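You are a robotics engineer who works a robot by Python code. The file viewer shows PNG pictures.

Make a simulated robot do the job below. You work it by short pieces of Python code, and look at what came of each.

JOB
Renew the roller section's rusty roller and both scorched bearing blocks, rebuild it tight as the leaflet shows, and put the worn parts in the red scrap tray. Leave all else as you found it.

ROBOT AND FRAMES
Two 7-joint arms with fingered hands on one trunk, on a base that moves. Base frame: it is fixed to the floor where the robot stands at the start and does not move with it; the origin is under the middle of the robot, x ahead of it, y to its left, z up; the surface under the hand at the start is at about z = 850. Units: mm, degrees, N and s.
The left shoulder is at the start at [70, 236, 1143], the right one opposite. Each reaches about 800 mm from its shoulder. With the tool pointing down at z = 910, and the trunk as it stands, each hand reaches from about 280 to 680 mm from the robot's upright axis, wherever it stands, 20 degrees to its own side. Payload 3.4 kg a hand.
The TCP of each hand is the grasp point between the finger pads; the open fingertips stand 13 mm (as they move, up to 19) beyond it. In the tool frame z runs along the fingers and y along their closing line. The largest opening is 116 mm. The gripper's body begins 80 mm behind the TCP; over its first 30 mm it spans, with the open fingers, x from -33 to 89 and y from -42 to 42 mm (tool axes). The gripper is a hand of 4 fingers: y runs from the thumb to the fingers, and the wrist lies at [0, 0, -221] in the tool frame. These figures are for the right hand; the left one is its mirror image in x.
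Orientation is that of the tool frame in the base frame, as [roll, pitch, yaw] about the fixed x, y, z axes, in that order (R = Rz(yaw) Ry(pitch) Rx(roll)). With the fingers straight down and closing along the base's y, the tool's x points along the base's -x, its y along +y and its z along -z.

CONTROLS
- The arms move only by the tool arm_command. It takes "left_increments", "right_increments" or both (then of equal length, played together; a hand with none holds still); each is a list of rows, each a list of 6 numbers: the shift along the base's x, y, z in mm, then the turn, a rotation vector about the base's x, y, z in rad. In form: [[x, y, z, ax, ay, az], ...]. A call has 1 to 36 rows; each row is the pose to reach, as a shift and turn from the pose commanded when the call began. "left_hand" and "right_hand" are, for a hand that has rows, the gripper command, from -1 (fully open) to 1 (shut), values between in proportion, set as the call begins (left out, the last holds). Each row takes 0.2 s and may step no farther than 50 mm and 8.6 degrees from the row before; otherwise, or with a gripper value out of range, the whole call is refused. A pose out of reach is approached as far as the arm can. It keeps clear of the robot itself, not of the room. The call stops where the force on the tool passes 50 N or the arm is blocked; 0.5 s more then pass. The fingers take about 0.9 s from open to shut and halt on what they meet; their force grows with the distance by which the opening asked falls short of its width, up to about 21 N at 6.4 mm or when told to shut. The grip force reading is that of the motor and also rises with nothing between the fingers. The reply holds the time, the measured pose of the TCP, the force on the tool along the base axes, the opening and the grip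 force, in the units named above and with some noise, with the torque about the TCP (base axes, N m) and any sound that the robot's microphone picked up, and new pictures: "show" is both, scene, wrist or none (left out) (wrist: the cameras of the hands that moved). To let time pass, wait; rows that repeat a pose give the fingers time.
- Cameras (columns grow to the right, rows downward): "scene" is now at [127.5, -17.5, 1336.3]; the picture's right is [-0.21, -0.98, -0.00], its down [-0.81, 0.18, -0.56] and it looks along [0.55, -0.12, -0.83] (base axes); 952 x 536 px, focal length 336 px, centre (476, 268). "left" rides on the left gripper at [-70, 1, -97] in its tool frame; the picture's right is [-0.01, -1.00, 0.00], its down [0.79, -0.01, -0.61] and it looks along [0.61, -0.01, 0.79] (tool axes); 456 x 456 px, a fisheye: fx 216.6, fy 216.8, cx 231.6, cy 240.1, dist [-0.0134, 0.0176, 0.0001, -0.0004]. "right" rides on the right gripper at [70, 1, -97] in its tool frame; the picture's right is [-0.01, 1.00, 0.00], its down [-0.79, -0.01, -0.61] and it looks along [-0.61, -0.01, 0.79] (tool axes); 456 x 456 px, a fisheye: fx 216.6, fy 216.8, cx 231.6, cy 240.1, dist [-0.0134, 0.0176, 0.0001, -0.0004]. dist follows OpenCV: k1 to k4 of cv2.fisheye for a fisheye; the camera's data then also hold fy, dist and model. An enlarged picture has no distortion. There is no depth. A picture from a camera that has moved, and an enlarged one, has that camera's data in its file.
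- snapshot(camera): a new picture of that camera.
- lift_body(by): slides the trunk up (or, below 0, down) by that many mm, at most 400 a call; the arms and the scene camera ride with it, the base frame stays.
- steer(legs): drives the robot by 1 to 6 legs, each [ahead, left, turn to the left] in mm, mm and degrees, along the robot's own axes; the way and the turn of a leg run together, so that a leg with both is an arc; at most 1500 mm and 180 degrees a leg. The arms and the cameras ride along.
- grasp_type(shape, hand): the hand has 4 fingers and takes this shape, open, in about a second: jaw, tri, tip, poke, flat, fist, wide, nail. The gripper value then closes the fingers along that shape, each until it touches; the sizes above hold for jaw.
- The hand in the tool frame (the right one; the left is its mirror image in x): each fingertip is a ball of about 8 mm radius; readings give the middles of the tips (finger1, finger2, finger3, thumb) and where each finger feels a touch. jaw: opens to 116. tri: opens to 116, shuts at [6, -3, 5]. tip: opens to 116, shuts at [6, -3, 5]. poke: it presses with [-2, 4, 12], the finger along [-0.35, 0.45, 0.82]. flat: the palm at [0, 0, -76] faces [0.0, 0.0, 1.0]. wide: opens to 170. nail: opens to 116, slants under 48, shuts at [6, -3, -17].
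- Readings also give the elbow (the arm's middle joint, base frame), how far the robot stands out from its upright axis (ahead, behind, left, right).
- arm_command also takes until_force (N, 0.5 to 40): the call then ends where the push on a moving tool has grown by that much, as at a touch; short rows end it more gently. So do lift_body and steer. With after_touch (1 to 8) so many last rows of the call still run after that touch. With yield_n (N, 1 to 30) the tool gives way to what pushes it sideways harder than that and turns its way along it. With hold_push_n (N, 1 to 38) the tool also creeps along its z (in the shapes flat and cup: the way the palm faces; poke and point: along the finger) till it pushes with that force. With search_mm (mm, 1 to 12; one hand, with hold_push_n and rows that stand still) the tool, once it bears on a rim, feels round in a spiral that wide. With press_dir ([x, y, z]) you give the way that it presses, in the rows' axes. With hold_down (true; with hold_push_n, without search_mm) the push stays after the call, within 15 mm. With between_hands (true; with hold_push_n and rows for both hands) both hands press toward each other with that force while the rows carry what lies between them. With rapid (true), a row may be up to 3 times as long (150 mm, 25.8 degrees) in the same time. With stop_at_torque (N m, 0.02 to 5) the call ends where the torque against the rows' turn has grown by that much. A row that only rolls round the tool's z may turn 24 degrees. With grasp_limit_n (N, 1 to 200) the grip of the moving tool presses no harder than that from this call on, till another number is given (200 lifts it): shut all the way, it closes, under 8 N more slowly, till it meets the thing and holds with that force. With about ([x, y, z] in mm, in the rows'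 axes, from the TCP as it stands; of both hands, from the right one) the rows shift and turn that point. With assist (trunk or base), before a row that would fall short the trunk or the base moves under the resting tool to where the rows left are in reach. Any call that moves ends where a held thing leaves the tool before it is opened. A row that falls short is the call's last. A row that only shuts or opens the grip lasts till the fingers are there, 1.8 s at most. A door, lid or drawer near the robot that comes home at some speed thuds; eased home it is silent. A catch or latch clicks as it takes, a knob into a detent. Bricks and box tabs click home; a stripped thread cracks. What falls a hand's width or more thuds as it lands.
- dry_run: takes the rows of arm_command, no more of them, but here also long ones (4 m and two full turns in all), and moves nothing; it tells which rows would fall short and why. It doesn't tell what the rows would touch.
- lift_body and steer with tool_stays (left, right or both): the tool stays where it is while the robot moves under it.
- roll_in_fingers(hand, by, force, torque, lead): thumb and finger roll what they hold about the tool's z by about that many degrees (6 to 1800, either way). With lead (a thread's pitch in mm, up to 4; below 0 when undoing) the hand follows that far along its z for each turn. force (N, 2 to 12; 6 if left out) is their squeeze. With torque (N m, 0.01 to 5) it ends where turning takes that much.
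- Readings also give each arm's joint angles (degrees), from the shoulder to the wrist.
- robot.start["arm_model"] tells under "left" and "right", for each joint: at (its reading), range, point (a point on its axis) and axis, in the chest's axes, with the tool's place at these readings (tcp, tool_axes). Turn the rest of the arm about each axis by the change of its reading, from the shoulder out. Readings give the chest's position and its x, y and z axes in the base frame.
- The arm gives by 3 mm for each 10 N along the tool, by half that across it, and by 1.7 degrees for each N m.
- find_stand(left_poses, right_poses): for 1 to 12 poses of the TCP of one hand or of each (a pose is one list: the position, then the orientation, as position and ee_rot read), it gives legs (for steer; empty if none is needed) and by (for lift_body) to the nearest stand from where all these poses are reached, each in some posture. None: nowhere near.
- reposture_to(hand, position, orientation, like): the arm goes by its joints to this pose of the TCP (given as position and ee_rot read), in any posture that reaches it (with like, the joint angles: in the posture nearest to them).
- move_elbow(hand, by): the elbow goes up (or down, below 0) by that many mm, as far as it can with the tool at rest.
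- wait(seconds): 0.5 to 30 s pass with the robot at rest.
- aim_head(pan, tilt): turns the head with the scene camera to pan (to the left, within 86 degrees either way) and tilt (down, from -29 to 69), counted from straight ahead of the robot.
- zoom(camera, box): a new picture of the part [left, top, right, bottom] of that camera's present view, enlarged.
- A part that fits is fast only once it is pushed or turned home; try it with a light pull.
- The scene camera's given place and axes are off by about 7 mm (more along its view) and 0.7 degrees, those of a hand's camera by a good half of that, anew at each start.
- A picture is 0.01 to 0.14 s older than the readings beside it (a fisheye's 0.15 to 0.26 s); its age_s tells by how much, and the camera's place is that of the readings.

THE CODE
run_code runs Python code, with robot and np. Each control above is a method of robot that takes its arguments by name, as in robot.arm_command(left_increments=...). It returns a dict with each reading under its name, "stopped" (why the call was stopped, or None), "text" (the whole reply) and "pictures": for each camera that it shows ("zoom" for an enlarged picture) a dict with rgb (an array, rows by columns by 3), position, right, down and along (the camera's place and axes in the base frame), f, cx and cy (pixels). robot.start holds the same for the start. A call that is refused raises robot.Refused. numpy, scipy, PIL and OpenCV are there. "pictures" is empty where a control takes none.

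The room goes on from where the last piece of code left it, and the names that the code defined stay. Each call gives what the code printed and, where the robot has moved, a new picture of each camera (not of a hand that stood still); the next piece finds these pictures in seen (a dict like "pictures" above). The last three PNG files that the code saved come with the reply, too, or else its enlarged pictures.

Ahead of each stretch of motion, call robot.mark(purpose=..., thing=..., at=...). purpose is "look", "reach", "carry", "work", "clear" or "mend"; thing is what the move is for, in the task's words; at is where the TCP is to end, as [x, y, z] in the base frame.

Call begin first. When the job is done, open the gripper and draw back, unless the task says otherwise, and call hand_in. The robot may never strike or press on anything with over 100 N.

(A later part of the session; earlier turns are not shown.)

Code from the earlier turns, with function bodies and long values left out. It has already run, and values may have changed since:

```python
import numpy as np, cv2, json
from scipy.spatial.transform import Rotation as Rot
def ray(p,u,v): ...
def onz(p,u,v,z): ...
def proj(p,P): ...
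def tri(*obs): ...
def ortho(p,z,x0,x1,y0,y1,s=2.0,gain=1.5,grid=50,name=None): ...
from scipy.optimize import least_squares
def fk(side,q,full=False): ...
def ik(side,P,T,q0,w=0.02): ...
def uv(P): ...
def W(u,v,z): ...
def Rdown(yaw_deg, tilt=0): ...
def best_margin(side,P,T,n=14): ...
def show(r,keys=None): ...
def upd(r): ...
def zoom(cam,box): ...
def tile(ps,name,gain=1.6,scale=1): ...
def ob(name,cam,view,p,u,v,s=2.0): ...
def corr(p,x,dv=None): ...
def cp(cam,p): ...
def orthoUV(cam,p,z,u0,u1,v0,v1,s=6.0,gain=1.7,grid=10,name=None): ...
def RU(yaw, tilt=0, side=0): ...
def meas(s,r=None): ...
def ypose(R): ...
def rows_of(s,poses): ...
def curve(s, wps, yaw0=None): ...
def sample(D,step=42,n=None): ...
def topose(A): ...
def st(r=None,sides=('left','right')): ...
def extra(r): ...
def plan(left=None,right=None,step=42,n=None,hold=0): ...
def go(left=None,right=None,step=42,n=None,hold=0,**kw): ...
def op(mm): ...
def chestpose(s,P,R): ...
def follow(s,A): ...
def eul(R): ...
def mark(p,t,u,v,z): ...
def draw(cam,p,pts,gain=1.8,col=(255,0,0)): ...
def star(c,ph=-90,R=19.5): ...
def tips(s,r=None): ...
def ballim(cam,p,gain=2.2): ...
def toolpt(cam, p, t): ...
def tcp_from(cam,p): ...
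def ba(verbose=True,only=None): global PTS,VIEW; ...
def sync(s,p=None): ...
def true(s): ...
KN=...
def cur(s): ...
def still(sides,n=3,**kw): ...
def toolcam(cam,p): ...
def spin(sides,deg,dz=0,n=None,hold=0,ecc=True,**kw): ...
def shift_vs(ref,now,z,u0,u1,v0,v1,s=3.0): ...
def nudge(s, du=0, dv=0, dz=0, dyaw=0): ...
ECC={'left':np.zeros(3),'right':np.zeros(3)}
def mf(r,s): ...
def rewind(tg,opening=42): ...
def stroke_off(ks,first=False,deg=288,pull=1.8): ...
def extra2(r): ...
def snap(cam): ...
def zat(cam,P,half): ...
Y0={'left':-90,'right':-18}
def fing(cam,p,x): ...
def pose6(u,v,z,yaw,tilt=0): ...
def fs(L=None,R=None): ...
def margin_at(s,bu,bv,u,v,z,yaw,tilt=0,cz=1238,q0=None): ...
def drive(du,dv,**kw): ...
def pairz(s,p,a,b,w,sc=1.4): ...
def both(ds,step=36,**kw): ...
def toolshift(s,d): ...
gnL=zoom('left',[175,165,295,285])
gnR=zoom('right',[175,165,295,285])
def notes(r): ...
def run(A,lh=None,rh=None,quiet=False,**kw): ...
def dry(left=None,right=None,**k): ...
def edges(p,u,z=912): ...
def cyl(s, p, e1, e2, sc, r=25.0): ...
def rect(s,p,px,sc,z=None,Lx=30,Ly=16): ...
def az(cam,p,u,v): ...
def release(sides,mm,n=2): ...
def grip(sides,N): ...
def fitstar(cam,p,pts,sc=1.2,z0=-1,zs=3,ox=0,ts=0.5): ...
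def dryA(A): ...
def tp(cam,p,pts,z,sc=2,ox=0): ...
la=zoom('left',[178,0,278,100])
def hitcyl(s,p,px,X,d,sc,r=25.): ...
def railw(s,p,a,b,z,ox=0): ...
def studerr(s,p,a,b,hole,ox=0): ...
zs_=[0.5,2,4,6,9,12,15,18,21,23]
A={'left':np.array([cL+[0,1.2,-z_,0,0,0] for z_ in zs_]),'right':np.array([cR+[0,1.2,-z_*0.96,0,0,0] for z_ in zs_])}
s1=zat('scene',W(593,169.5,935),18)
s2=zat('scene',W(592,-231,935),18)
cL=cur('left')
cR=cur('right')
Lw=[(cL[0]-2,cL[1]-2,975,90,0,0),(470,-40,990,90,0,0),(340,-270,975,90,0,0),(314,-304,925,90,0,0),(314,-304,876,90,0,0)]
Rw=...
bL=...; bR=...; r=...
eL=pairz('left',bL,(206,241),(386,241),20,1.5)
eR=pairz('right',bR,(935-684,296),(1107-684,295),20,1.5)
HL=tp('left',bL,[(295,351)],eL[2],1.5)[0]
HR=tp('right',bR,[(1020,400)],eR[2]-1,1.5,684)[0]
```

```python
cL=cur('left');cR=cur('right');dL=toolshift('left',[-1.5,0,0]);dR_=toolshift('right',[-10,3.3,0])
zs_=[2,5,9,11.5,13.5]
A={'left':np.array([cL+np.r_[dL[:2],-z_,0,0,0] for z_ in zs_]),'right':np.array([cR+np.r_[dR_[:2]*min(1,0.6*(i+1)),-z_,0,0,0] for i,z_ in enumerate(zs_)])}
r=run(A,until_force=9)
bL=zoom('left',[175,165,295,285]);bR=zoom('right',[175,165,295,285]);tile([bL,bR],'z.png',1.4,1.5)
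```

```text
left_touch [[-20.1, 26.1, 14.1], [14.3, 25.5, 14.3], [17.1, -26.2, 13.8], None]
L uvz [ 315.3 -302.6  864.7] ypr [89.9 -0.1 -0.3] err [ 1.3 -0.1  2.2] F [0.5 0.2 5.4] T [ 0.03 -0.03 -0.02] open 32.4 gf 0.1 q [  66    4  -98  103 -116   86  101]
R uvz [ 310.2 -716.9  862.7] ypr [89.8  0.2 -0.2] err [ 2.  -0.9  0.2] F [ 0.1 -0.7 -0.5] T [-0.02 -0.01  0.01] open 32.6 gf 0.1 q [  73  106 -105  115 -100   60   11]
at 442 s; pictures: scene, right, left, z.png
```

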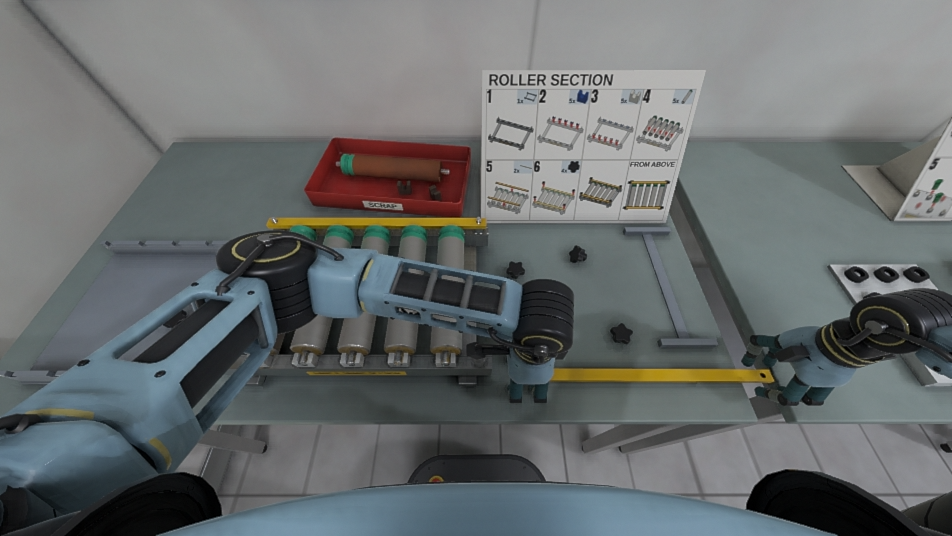

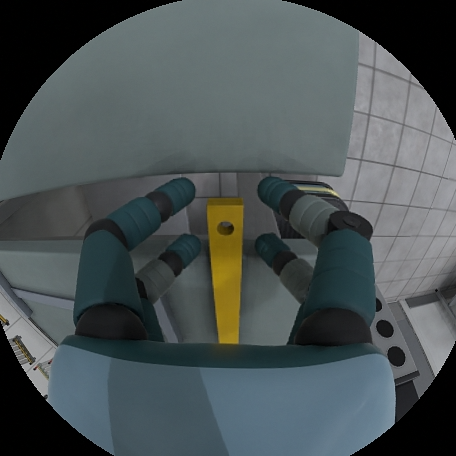

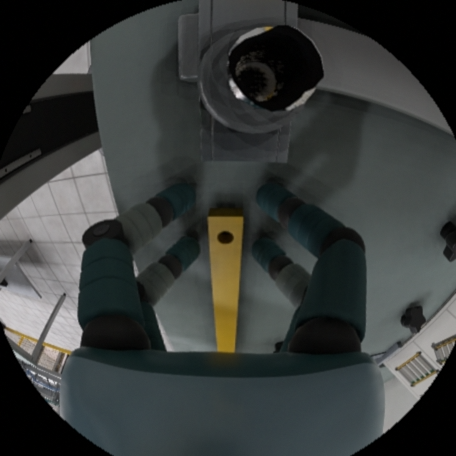

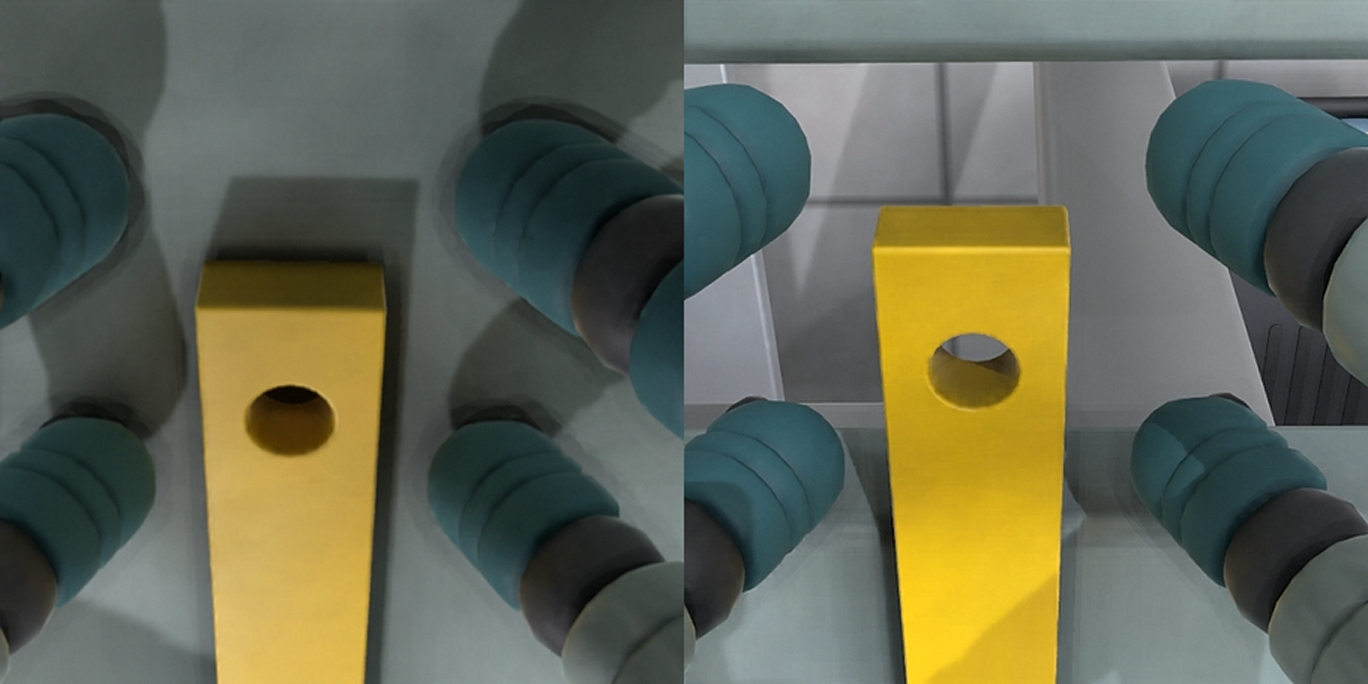

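```python
cL=cur('left');cR=cur('right');dR_=toolshift('right',[3,-1.0,0])
r=run({'left':np.array([cL]*2),'right':np.array([cR+np.r_[dR_,0,0,0]]*2)},quiet=True)
r=grip(['left','right'],16)
if min(r['right_grasp_force'],r['left_grasp_force'])<12: r=still(['left','right'],3,quiet=True);print(r['right_grasp_force'],r['left_grasp_force'],r['left_fingertips'],r.get('left_touch'),r.get('right_touch'))
st(r)
bL=zoom('left',[175,165,295,285]);bR=zoom('right',[175,165,295,285]);tile([bL,bR],'z.png',1.4,1.5)
```

```text
left gf 15.7 tips [[-19.7, 5.2, 3.6], [18.8, 15.4, 3.3], [19.1, -14.0, 3.9], [-19.2, -4.1, 3.0]] touch [None, [18.5, 10.6, 4.0], [17.1, -8.3, 4.1], None]
right gf 15.7 tips [[19.8, 7.0, 5.4], [-19.0, 15.1, 4.0], [-19.1, -16.2, 3.5], [18.3, -3.0, 3.1]] touch [None, [-18.8, 9.1, 4.3], [-18.5, -11.3, 4.4], None]
L uvz [ 314.4 -303.5  863.7] ypr [89.9 -0.  -0.3] err [ 0.4 -1.   1.2] F [0.9 0.7 2.3] T [-0.02  0.    0.  ] open 5.2 gf 15.7 q [  65    4  -98  103 -116   86  101]
R uvz [ 310.  -715.6  862.3] ypr [89.7 -0.  -0. ] err [ 0.8  3.4 -0.2] F [-1.7  4.5 -2.1] T [ 0.01  0.01 -0.06] open 4.6 gf 15.7 q [  73  106 -105  114  -99   60   10]
at 445 s; pictures: scene, right, left, z.png
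```

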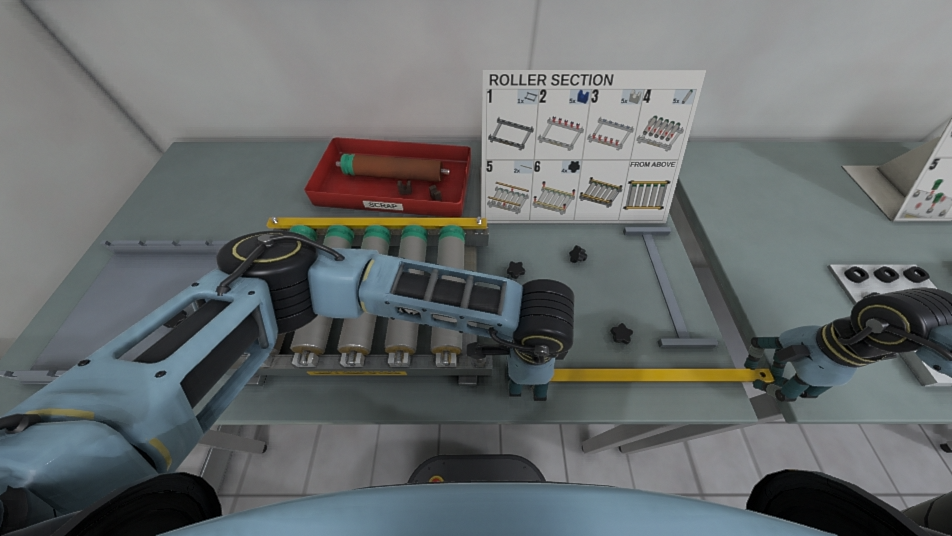

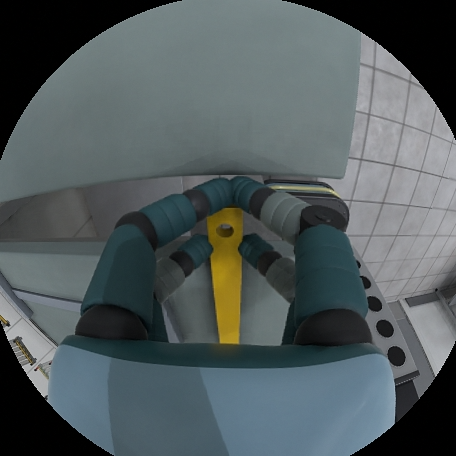

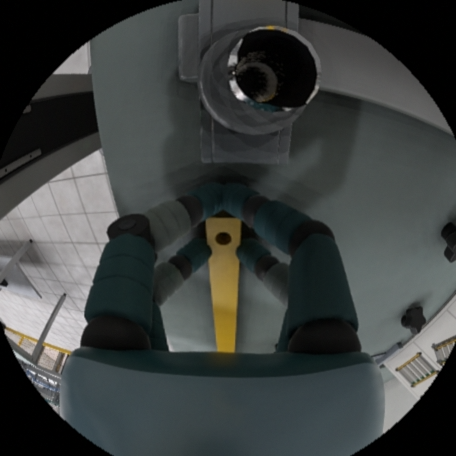

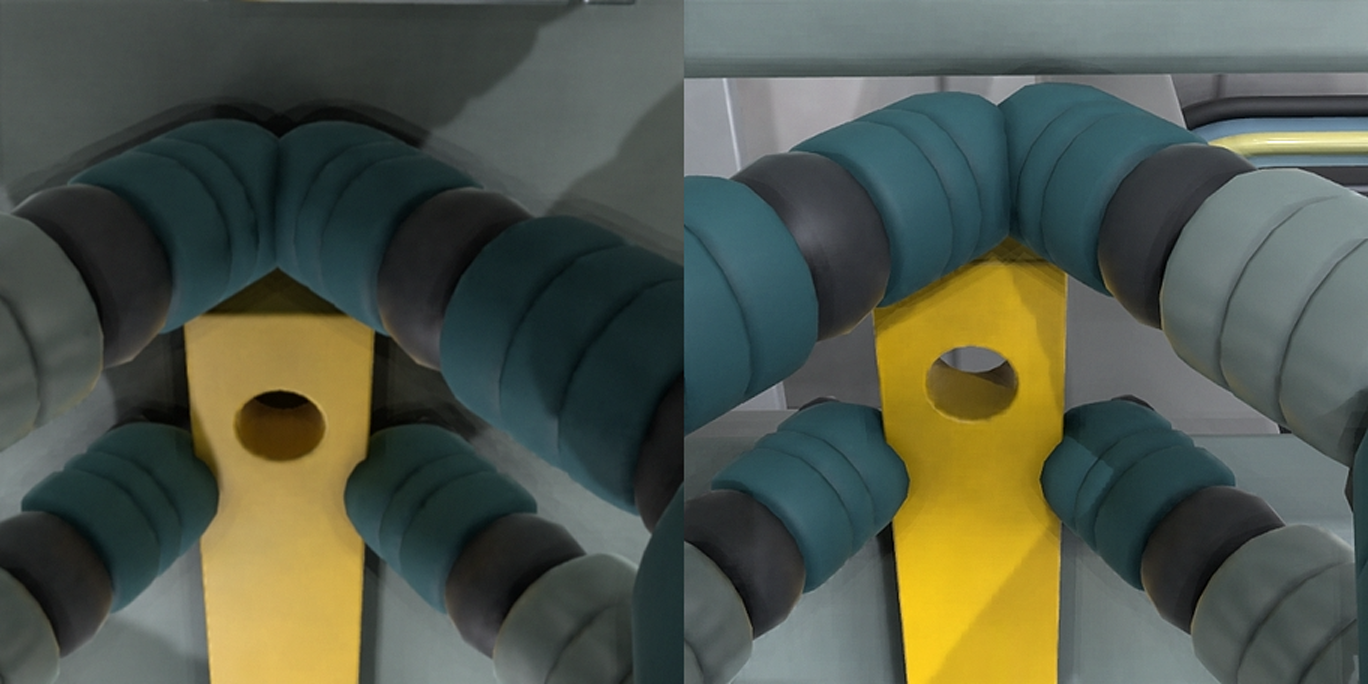

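```python
HL=tp('left',bL,[(280,426)],4.8,1.5)[0];HR=tp('right',bR,[(972,383)],4,1.5,684)[0];print(HL.round(1),HR.round(1))
cL=cur('left');cR=cur('right')+[0,2.6,0,0,0,0]
hl=cL[:3]+toolshift('left',HL);hr=cR[:3]+toolshift('right',HR);print(hl,hr)
dv=(169.5-231)/2-(hl[1]+hr[1])/2;duL=322-hl[0];duR=320.5-hr[0];print(dv,duL,duR)
base=[(0,0,40,0),(8,6,95,0),(60,130,112,0.3),(65,300,112,0.7),(25,dv-50,110,1),(0,dv,100,1)]
Lw=[tuple(cL+[du+duL*f,d_v,dz,0,0,0]) for du,d_v,dz,f in base];Rw=[tuple(cR+[du+duR*f,d_v,dz+1,0,0,0]) for du,d_v,dz,f in base]
if dry(left=Lw,right=Rw,step=30):
    mark('carry','near clamping bar',322,179,964)
    r=go(left=Lw,right=Rw,step=30,hold=1)
    bL=zoom('left',[175,165,295,285]);bR=zoom('right',[175,165,295,285]);tile([bL,bR],'z.png',1.4,1.5)
    s1=zat('scene',W(322,169.5,945),22);s2=zat('scene',W(320.5,-231,945),22);tile([s1,s2],'zs.png',1.5,0.8)
```

```text
[9.7 1.5 4.8] [-5.8 -1.7  4. ]
[ 312.48205175 -312.2361085   857.7       ] [ 310.87660845 -710.57070815  858.5       ]
480.65340832682847 9.517948252444626 9.623391549028838
22 rows: ['every row is in reach']
   left_touch [None, [18.7, 11.9, 3.7], [19.0, -9.1, 3.6], None]
   right_touch [None, [-19.8, 7.7, 4.6], [-19.1, -11.8, 4.7], None]
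L uvz [323.2 180.9 962.2] ypr [89.9 -0.  -0.2] err [-0.3  2.8 -0.3] F [-0.3  4.4 -1.8] T [0.04 0.02 0.01] open 5.2 gf 15.9 q [ 65 109 -79 132 -93  75  25]
R uvz [ 319.1 -232.9  963.6] ypr [89.7  0.1 -0.4] err [0.3 2.8 0.1] F [ 0.3 -4.8 -0.4] T [-0.02  0.05 -0.01] open 4.8 gf 16.0 q [  82   21  -93  124 -100   90  103]
at 450 s; pictures: scene, right, left, z.png, zs.png
```

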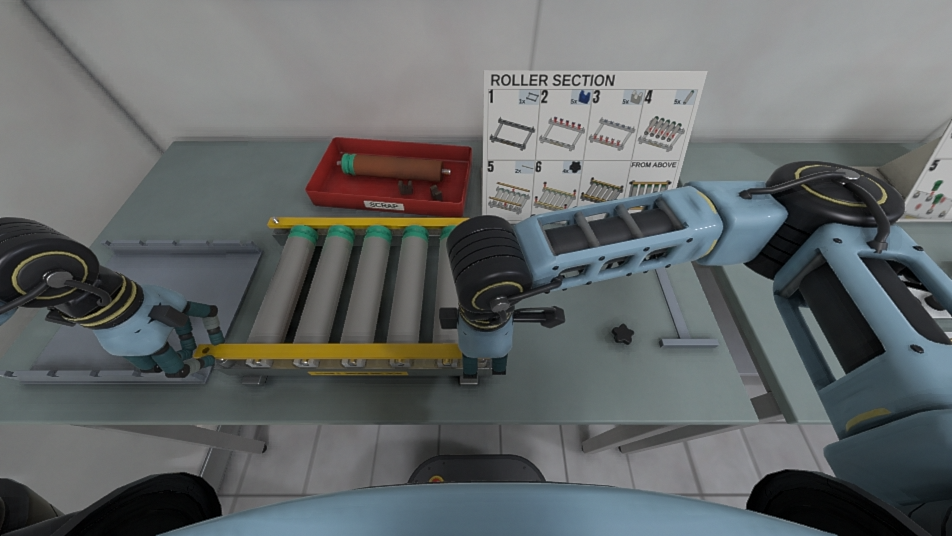

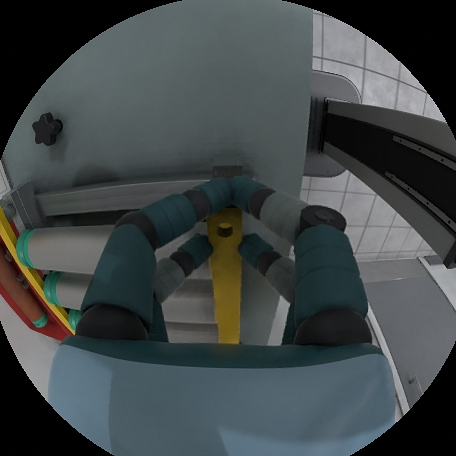

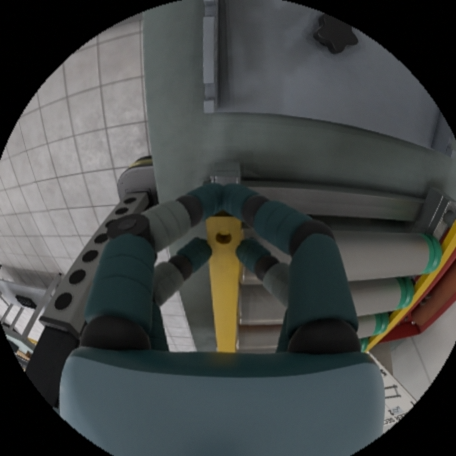

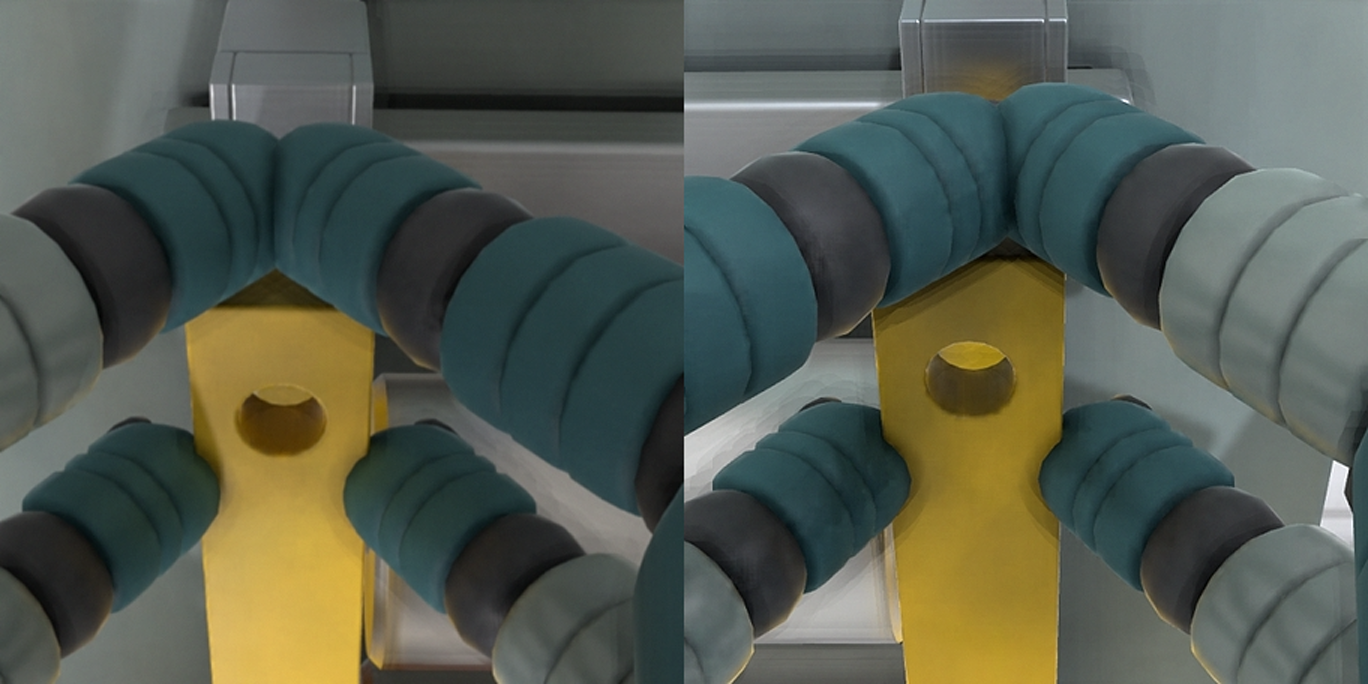

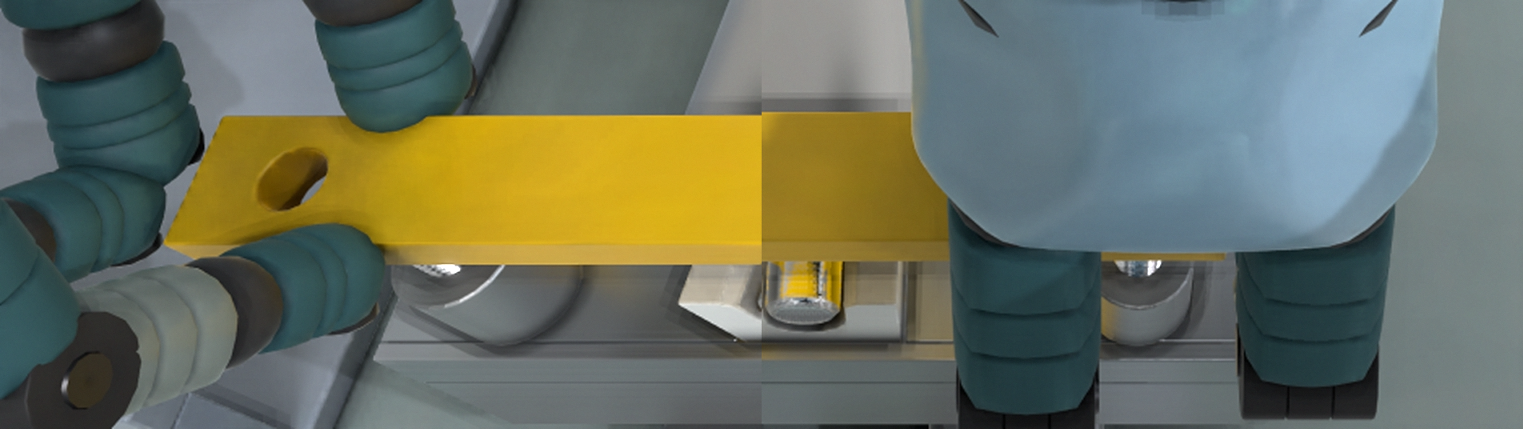

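```python
HL=tp('left',bL,[(281,420)],4.8,1.5)[0];HR=tp('right',bR,[(970,378)],4,1.5,684)[0];print(HL,HR)
dl=studerr('left',bL,(209,85),(372,85),HL);dr=studerr('right',bR,(899,20),(1068,19),HR,684)
q=cp('scene',s2)
print('bar end',uv(onz(q,(1225-762)/0.8,257/0.8,955)),'stud',uv(onz(q,(1138-762)/0.8,266/0.8,927)))
tile([gnL,gnR],'ref2.png',1.4,1.5)
```

```text
[8.87834367 1.39378599 4.8       ] [-5.17412385 -1.87418245  4.        ]
left rail [-9.3  1.6 58.8] stud-hole [1.8 0.5] table [-0.5 -1.8  0. ]
right rail [15.4 -1.  59.4] stud-hole [1.1 1.1] table [-1.1 -1.1  0. ]
bar end [ 310.4 -242.8  955. ] stud [ 318.5 -230.3  927. ]
at 450 s; pictures: ref2.png
```

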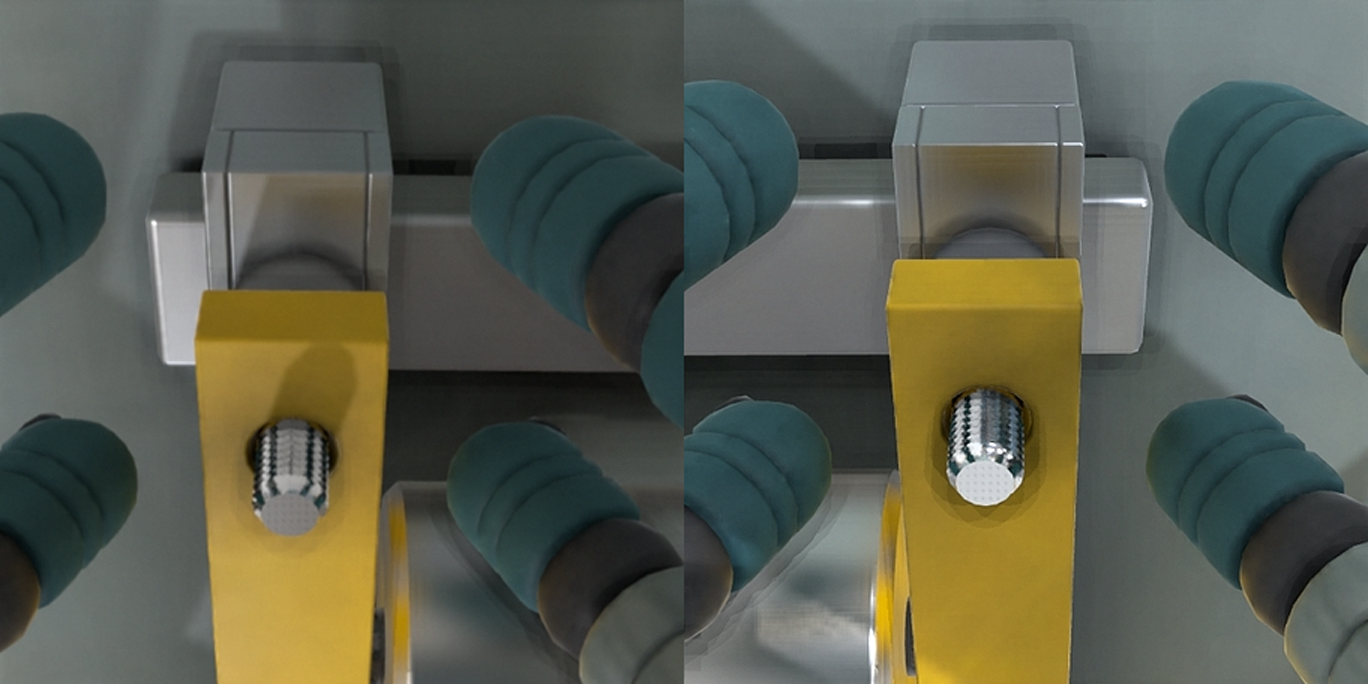

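```python
cL=cur('left');cR=cur('right')
zs_=[1.5,3.5,5.5,7.5,10,13,16,19,22,25,27]
A={'left':np.array([cL+[-0.5,-0.9,-z_,0,0,0] for z_ in zs_]),'right':np.array([cR+[-0.2,-3.5,-z_*1.04,0,0,0] for z_ in zs_])}
r=run(A,until_force=6)
bL=zoom('left',[175,165,295,285]);bR=zoom('right',[175,165,295,285]);tile([bL,bR],'z.png',1.4,1.5)
s1=zat('scene',W(322,169.5,935),22);s2=zat('scene',W(320.5,-231,935),22);tile([s1,s2],'zs.png',1.5,0.8)
```

```text
STOPPED: stopped in row 11 (left hand): the force on the tool changed by as much as was asked; the commanded pose now lies on the row's line, as far along as the tool got
   left_touch [None, [19.0, 11.9, 3.3], [18.7, -9.0, 4.0], None]
   right_touch [None, [-18.7, 8.1, 3.8], [-19.7, -11.3, 3.6], None]
L uvz [324.3 177.2 939.5] ypr [89.9 -0.1 -0.6] err [0. 0. 0.] F [-0.4 -3.2  0.7] T [-0.05 -0.02 -0.01] open 5.2 gf 15.2 q [ 69 106 -88 131 -98  72  26]
R uvz [ 319.5 -237.1  937.2] ypr [89.8 -0.  -0.2] err [0. 0. 0.] F [0.7 1.7 1.6] T [ 0.06 -0.03  0.01] open 4.9 gf 15.9 q [  79   22  -97  123 -105   87  102]
at 454 s; pictures: scene, right, left, z.png, zs.png
```

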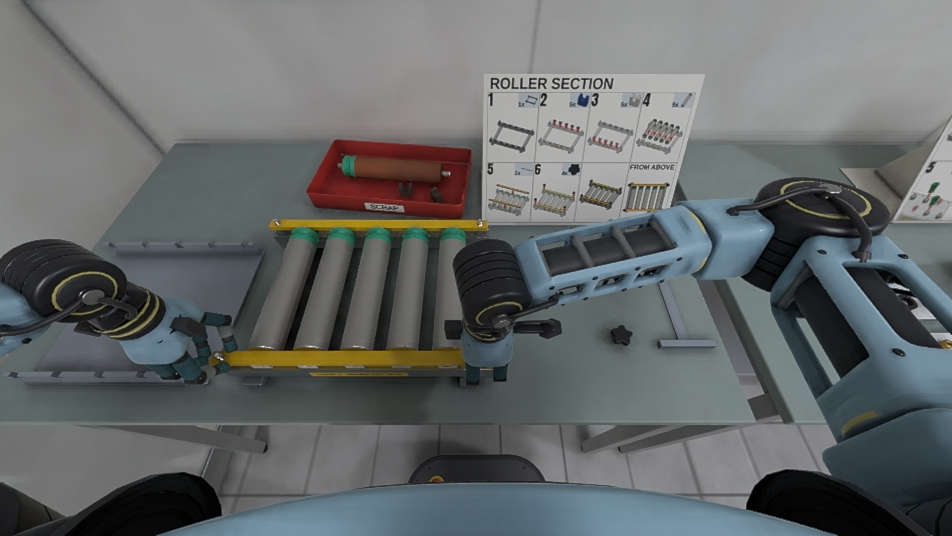

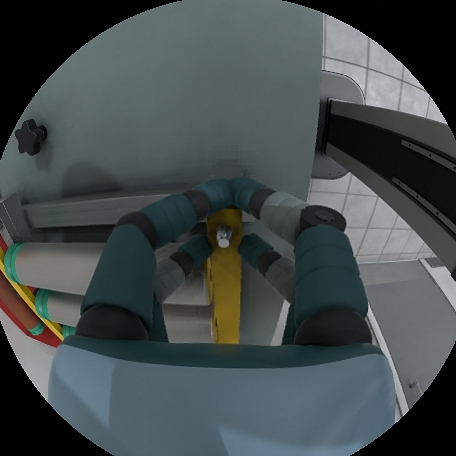

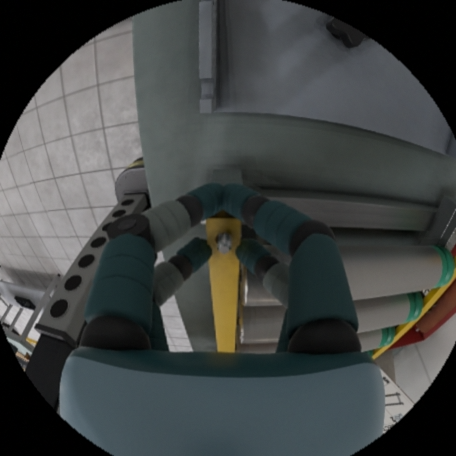

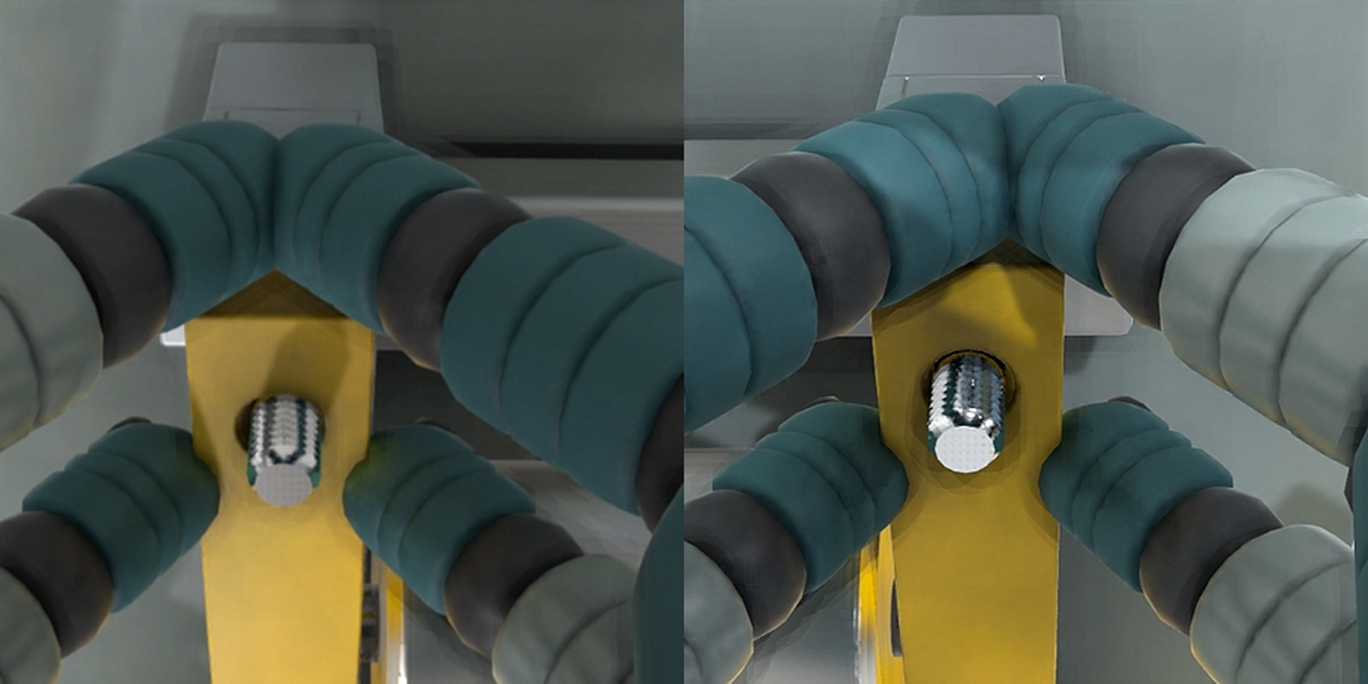

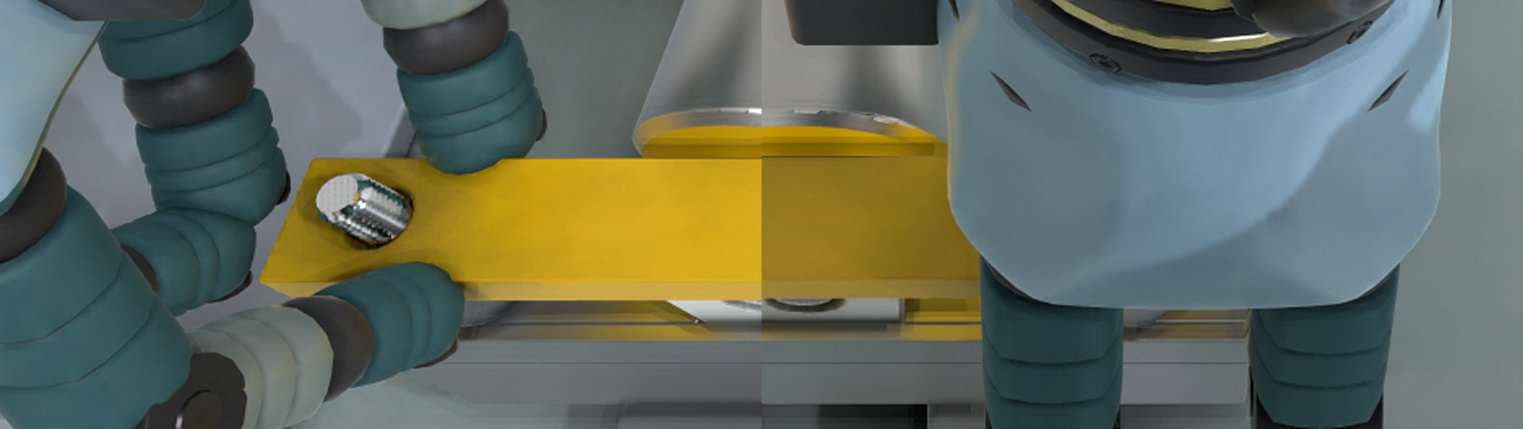

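```python
cL=cur('left');cR=cur('right');mark('clear','near clamping bar',cL[0],cL[1],975)
r=release(['left','right'],40,3)
print(KN,ECC,Y0)
k1=zat('scene',W(405,320,875),20);k2=zat('scene',W(384,-485,870),20);tile([k1,k2],'zs.png',1.8,0.8)
```

```text
left open 39.5 gf 0.1 touch None
right open 39.9 gf 0.0 touch None
{'NL': array([322.2, 169.2]), 'NR': array([ 320.3, -232. ]), 'FL': array([593.8, 168. ]), 'FR': array([ 594.6, -233.3])} {'left': array([0., 0., 0.]), 'right': array([0., 0., 0.])} {'left': -90, 'right': -18}
at 456 s; pictures: scene, right, left, zs.png
```

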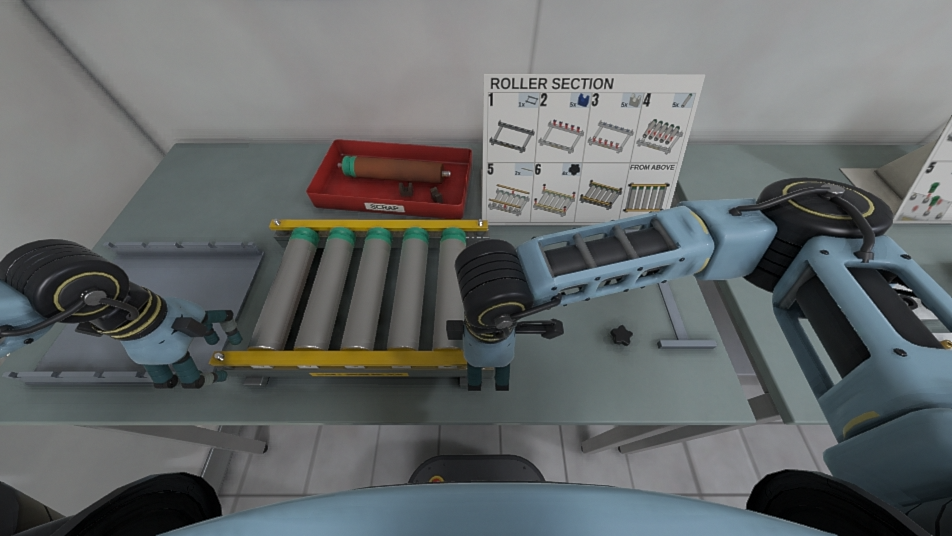

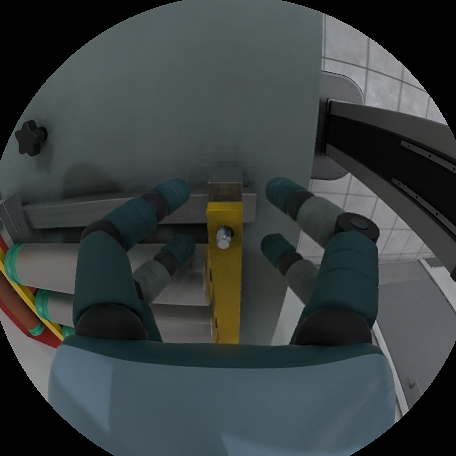

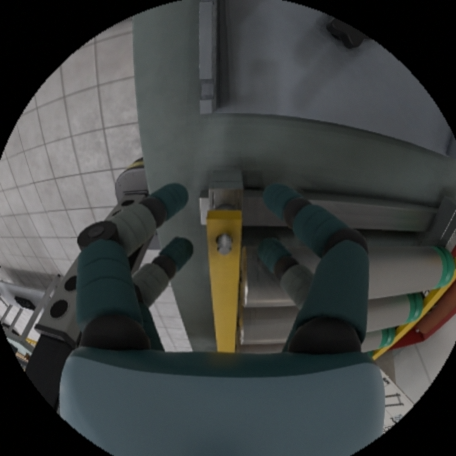

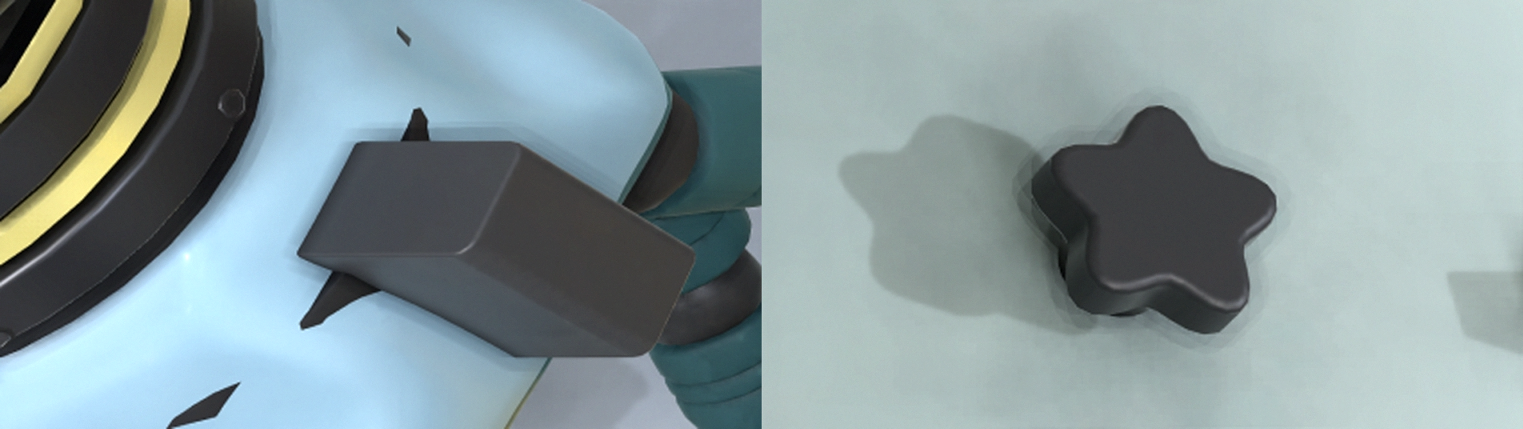

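```python
def starw(cam,p,px,z,sc,ox=0):
    q=cp(cam,p);P=np.array([uv(onz(q,(a-ox)/sc,b/sc,z)) for a,b in px])[:,:2]
    A_=np.c_[2*P,np.ones(len(P))];s_=np.linalg.lstsq(A_,(P**2).sum(1),rcond=None)[0];c=s_[:2]
    an=np.arctan2(*(P-c).T[::-1]);ph=np.degrees(np.angle(np.exp(5j*an).sum())/5)%72
    print('centre',c.round(1),'R',np.linalg.norm(P-c,axis=1).mean().round(1),'lobe dir mod 72',round(ph,1),np.degrees(an).round());return c,ph
cNR,pNR=starw('scene',k2,[(1160,106),(1277,203),(1238,307),(1098,285),(1054,155)],877,0.8,762)
cNL,pNL=starw('left',la,[(294,410),(342,422),(357,466),(332,481),(290,448)],881,1.5)
kl=zoom('left',[310,0,390,80]);tile([kl],'z.png',2.2,1.2)
```

```text
centre [ 381.2 -484.6] R 19.1 lobe dir mod 72 59.5 [ -12.  -87. -155.  133.   59.]
centre [409.7 316.9] R 18.9 lobe dir mod 72 54.3 [-163.  125.   53.  -17.  -87.]
at 456 s; pictures: z.png
```

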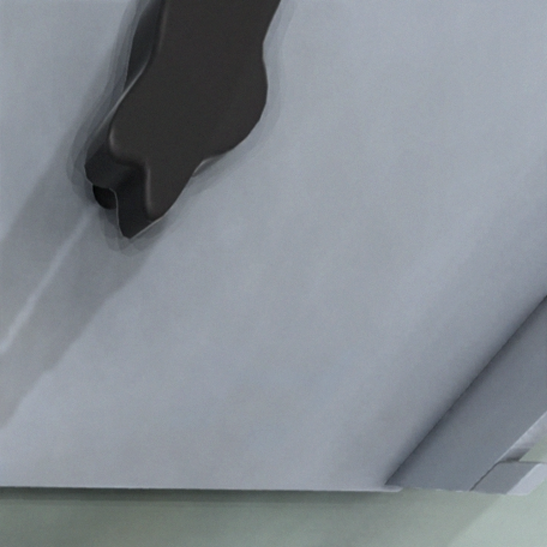

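```python
cL=cur('left');cR=cur('right')
Lw=[(cL[0]+2,cL[1]+2,970,92,0,0),(385,280,965,135,0,0),(408,318,905,162.3,0,0)]
Rw=[(cR[0]+2,cR[1]-2,970,92,0,0),(375,-400,965,165,0,0),(382.5,-484.6,902,203.5,0,0)]
if dry(left=Lw,right=Rw):
    mark('reach','NL and NR star knobs',408,318,881)
    r=go(left=Lw,right=Rw,hold=1,lh=op(32),rh=op(32))
    kL=zoom('left',[175,155,295,275]);kR=zoom('right',[175,155,295,275]);tile([kL,kR],'z.png',1.9,1.5)
```

```text
16 rows: ['every row is in reach']
L uvz [405.4 317.5 901.9] ypr [162.2  -0.4   0.1] err [-2.6 -0.5 -3.1] F [ 0.7 -0.2  0.2] T [0.02 0.01 0.03] open 32.5 gf 0.0 q [ 62  90 -83  89 -90  70  71]
R uvz [ 381.6 -485.6  903.1] ypr [-156.3   -0.2   -0.1] err [-0.9 -1.   1.1] F [0.4 0.6 0.8] T [ 0.02 -0.02  0.  ] open 31.8 gf 0.1 q [  81   73 -104  128 -106   74  -56]
at 460 s; pictures: scene, right, left, z.png
```

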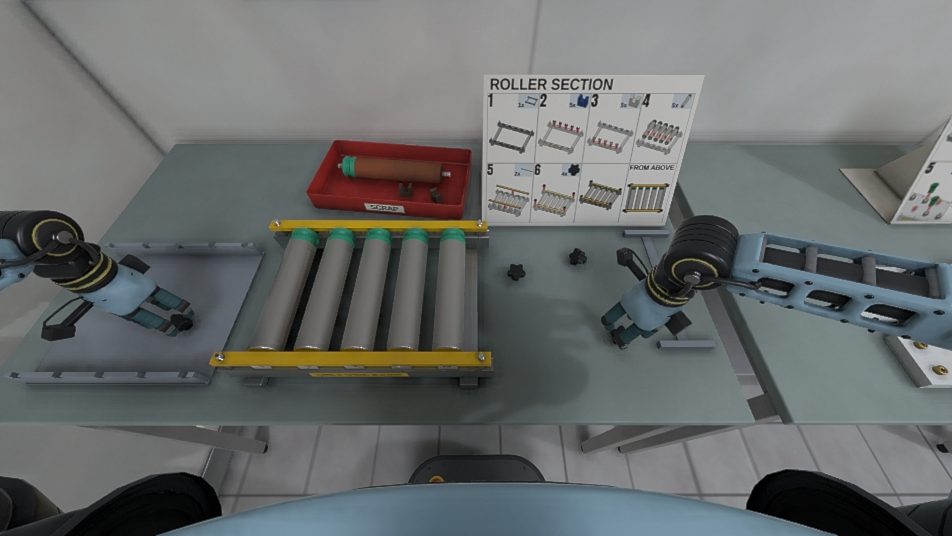

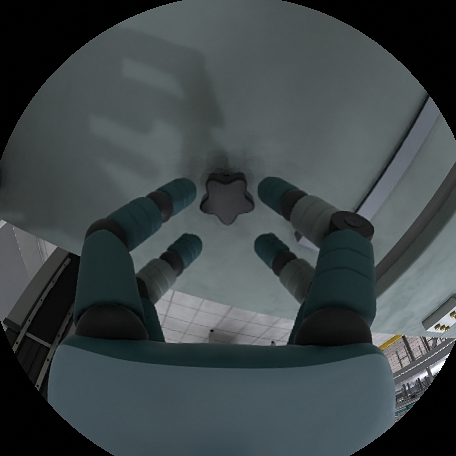

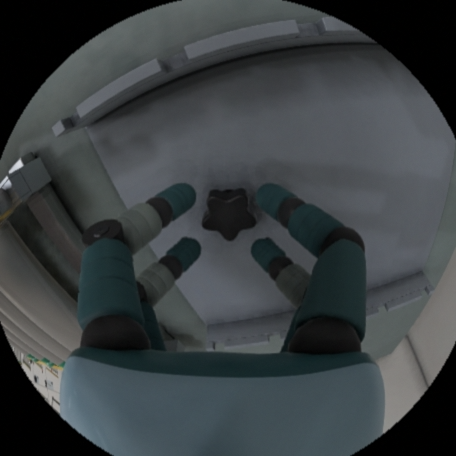

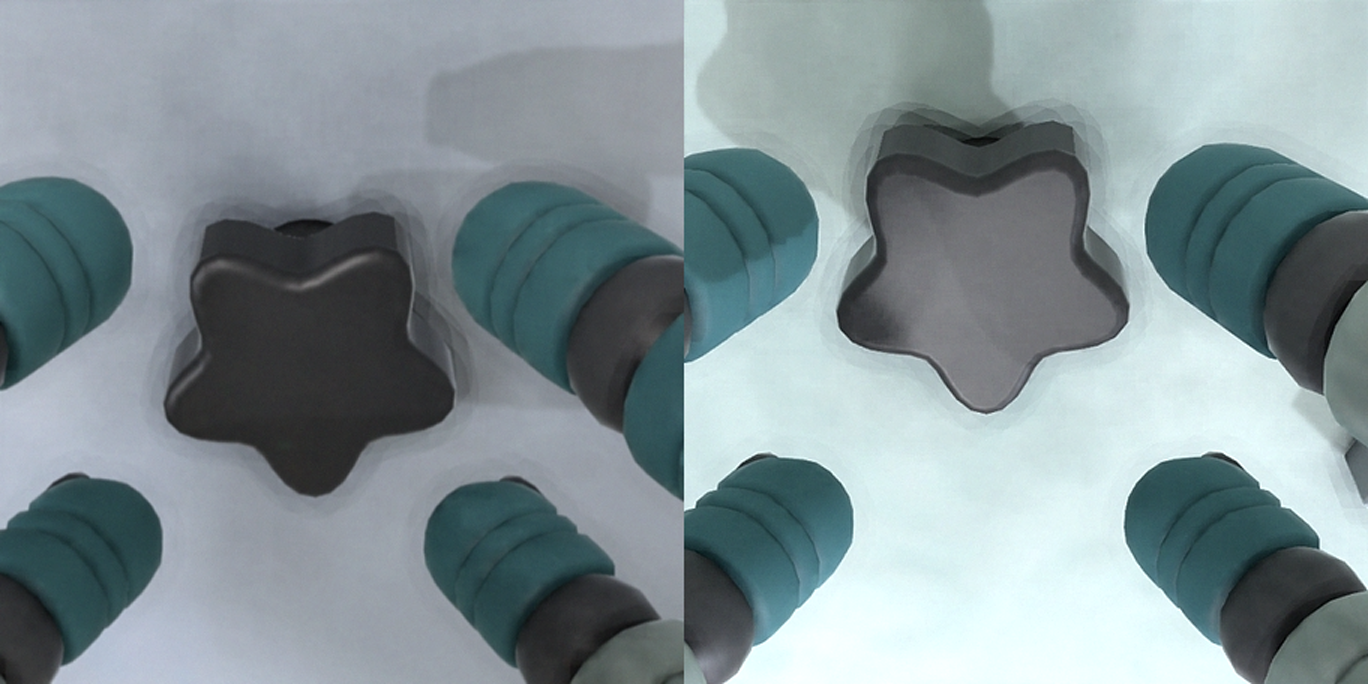

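```python
def star10(px): return [(k,a,b) for k,(a,b) in enumerate(px) if a is not None]
xL=fitstar('left',kL,star10([(316,496),(255,445),(165,415),(201,345),(196,262),(300,278),(402,253),(409,335),(454,402),(370,440)]),1.5,23,5,0,0.02)
xR=fitstar('right',kR,star10([(986,413),(929,357),(838,323),(875,252),(872,160),(977,177),(1080,158),(1086,248),(1128,317),(1042,355)]),1.5,27,5,684,0.02)
```

```text
cost 6.9 pos [ 1.4 -1.3 16. ] tilt about x,y [-0.2 -0.5] phase 68.4
cost 7.0 pos [ 3.7 -0.9 23.5] tilt about x,y [-0.1  0.7] phase 35.2
at 460 s; pictures: none, as the robot has not moved
```

```python
def fs(cam,p,px,z0,ox=0,ts=0.02,sc=1.5,zs=5):
    q=toolcam(cam,p);pts=star10(px)
    def model(x):
        R=Rot.from_rotvec([x[3],x[4],0]).as_matrix()
        return np.array([x[:3]+R@(np.array([np.cos(x[5]+np.radians(36*k)),np.sin(x[5]+np.radians(36*k)),0])*(19.1 if k%2==0 else 12.7)) for k,_,_ in pts])
    best=None
    for ph in np.radians(np.arange(0,360,45)):
        s=least_squares(lambda x:np.r_[(proj(q,model(x))-np.array([[(a-ox)/sc,b/sc] for _,a,b in pts])).ravel()/2,x[3:5]/ts,(x[2]-z0)/zs],[0,0,z0,0,0,ph])
        if best is None or s.cost<best.cost: best=s
    x=best.x;ph=(np.degrees(x[5])+(0 if cam=='left' else 180)+36)%72-36
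    print(cam,'cost',round(best.cost,1),'pos',x[:3].round(1),'tilt',np.degrees(x[3:5]).round(1),'phase err',round(ph,1));return x[:3],ph
xL,aL=fs('left',kL,[(316,496),(255,445),(165,415),(201,345),(196,262),(300,278),(402,253),(409,335),(454,402),(370,440)],21)
xR,aR=fs('right',kR,[(986,413),(929,357),(838,323),(875,252),(872,160),(977,177),(1080,158),(1086,248),(1128,317),(1042,355)],27,684)
def centre_on(tg,fr=(0.3,0.7,1,1),**kw):
    A={}
    for s,(x,a) in tg.items():
        c=cur(s);d=toolshift(s,x)
        A[s]=np.array([c+np.r_[d[:2]*min(1,2.5*f),d[2]*f,-a*min(1,2.5*f),0,0] for f in fr])
    return run(A,**kw)
r=centre_on({'left':(xL-[0,0,0.5],aL),'right':(xR-[0,0,0.5],aR)},lh=op(28),rh=op(28))
kL=zoom('left',[175,165,295,285]);kR=zoom('right',[175,165,295,285]);tile([kL,kR],'z.png',1.9,1.5)
```

```text
left cost 6.8 pos [ 2.8 -1.3 18.2] tilt [-0.2 -0.6] phase err -3.6
right cost 8.0 pos [ 2.5 -0.9 25.9] tilt [-0.1  0.8] phase err -0.8
L uvz [410.5 318.  884.4] ypr [165.9  -0.7   0.2] err [-0.6 -0.3 -2.9] F [-0.3  0.2  0.1] T [-0.02  0.   -0.04] open 26.9 gf 0.1 q [ 61  88 -84  87 -90  68  75]
R uvz [ 383.4 -484.4  876.1] ypr [-155.9   -0.3   -0.1] err [-1.  -1.7 -0.5] F [0.5 0.1 0.5] T [-0.    0.01  0.  ] open 26.9 gf 0.0 q [  78   70 -105  124 -109   71  -56]
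at 461 s; pictures: scene, right, left, z.png
```

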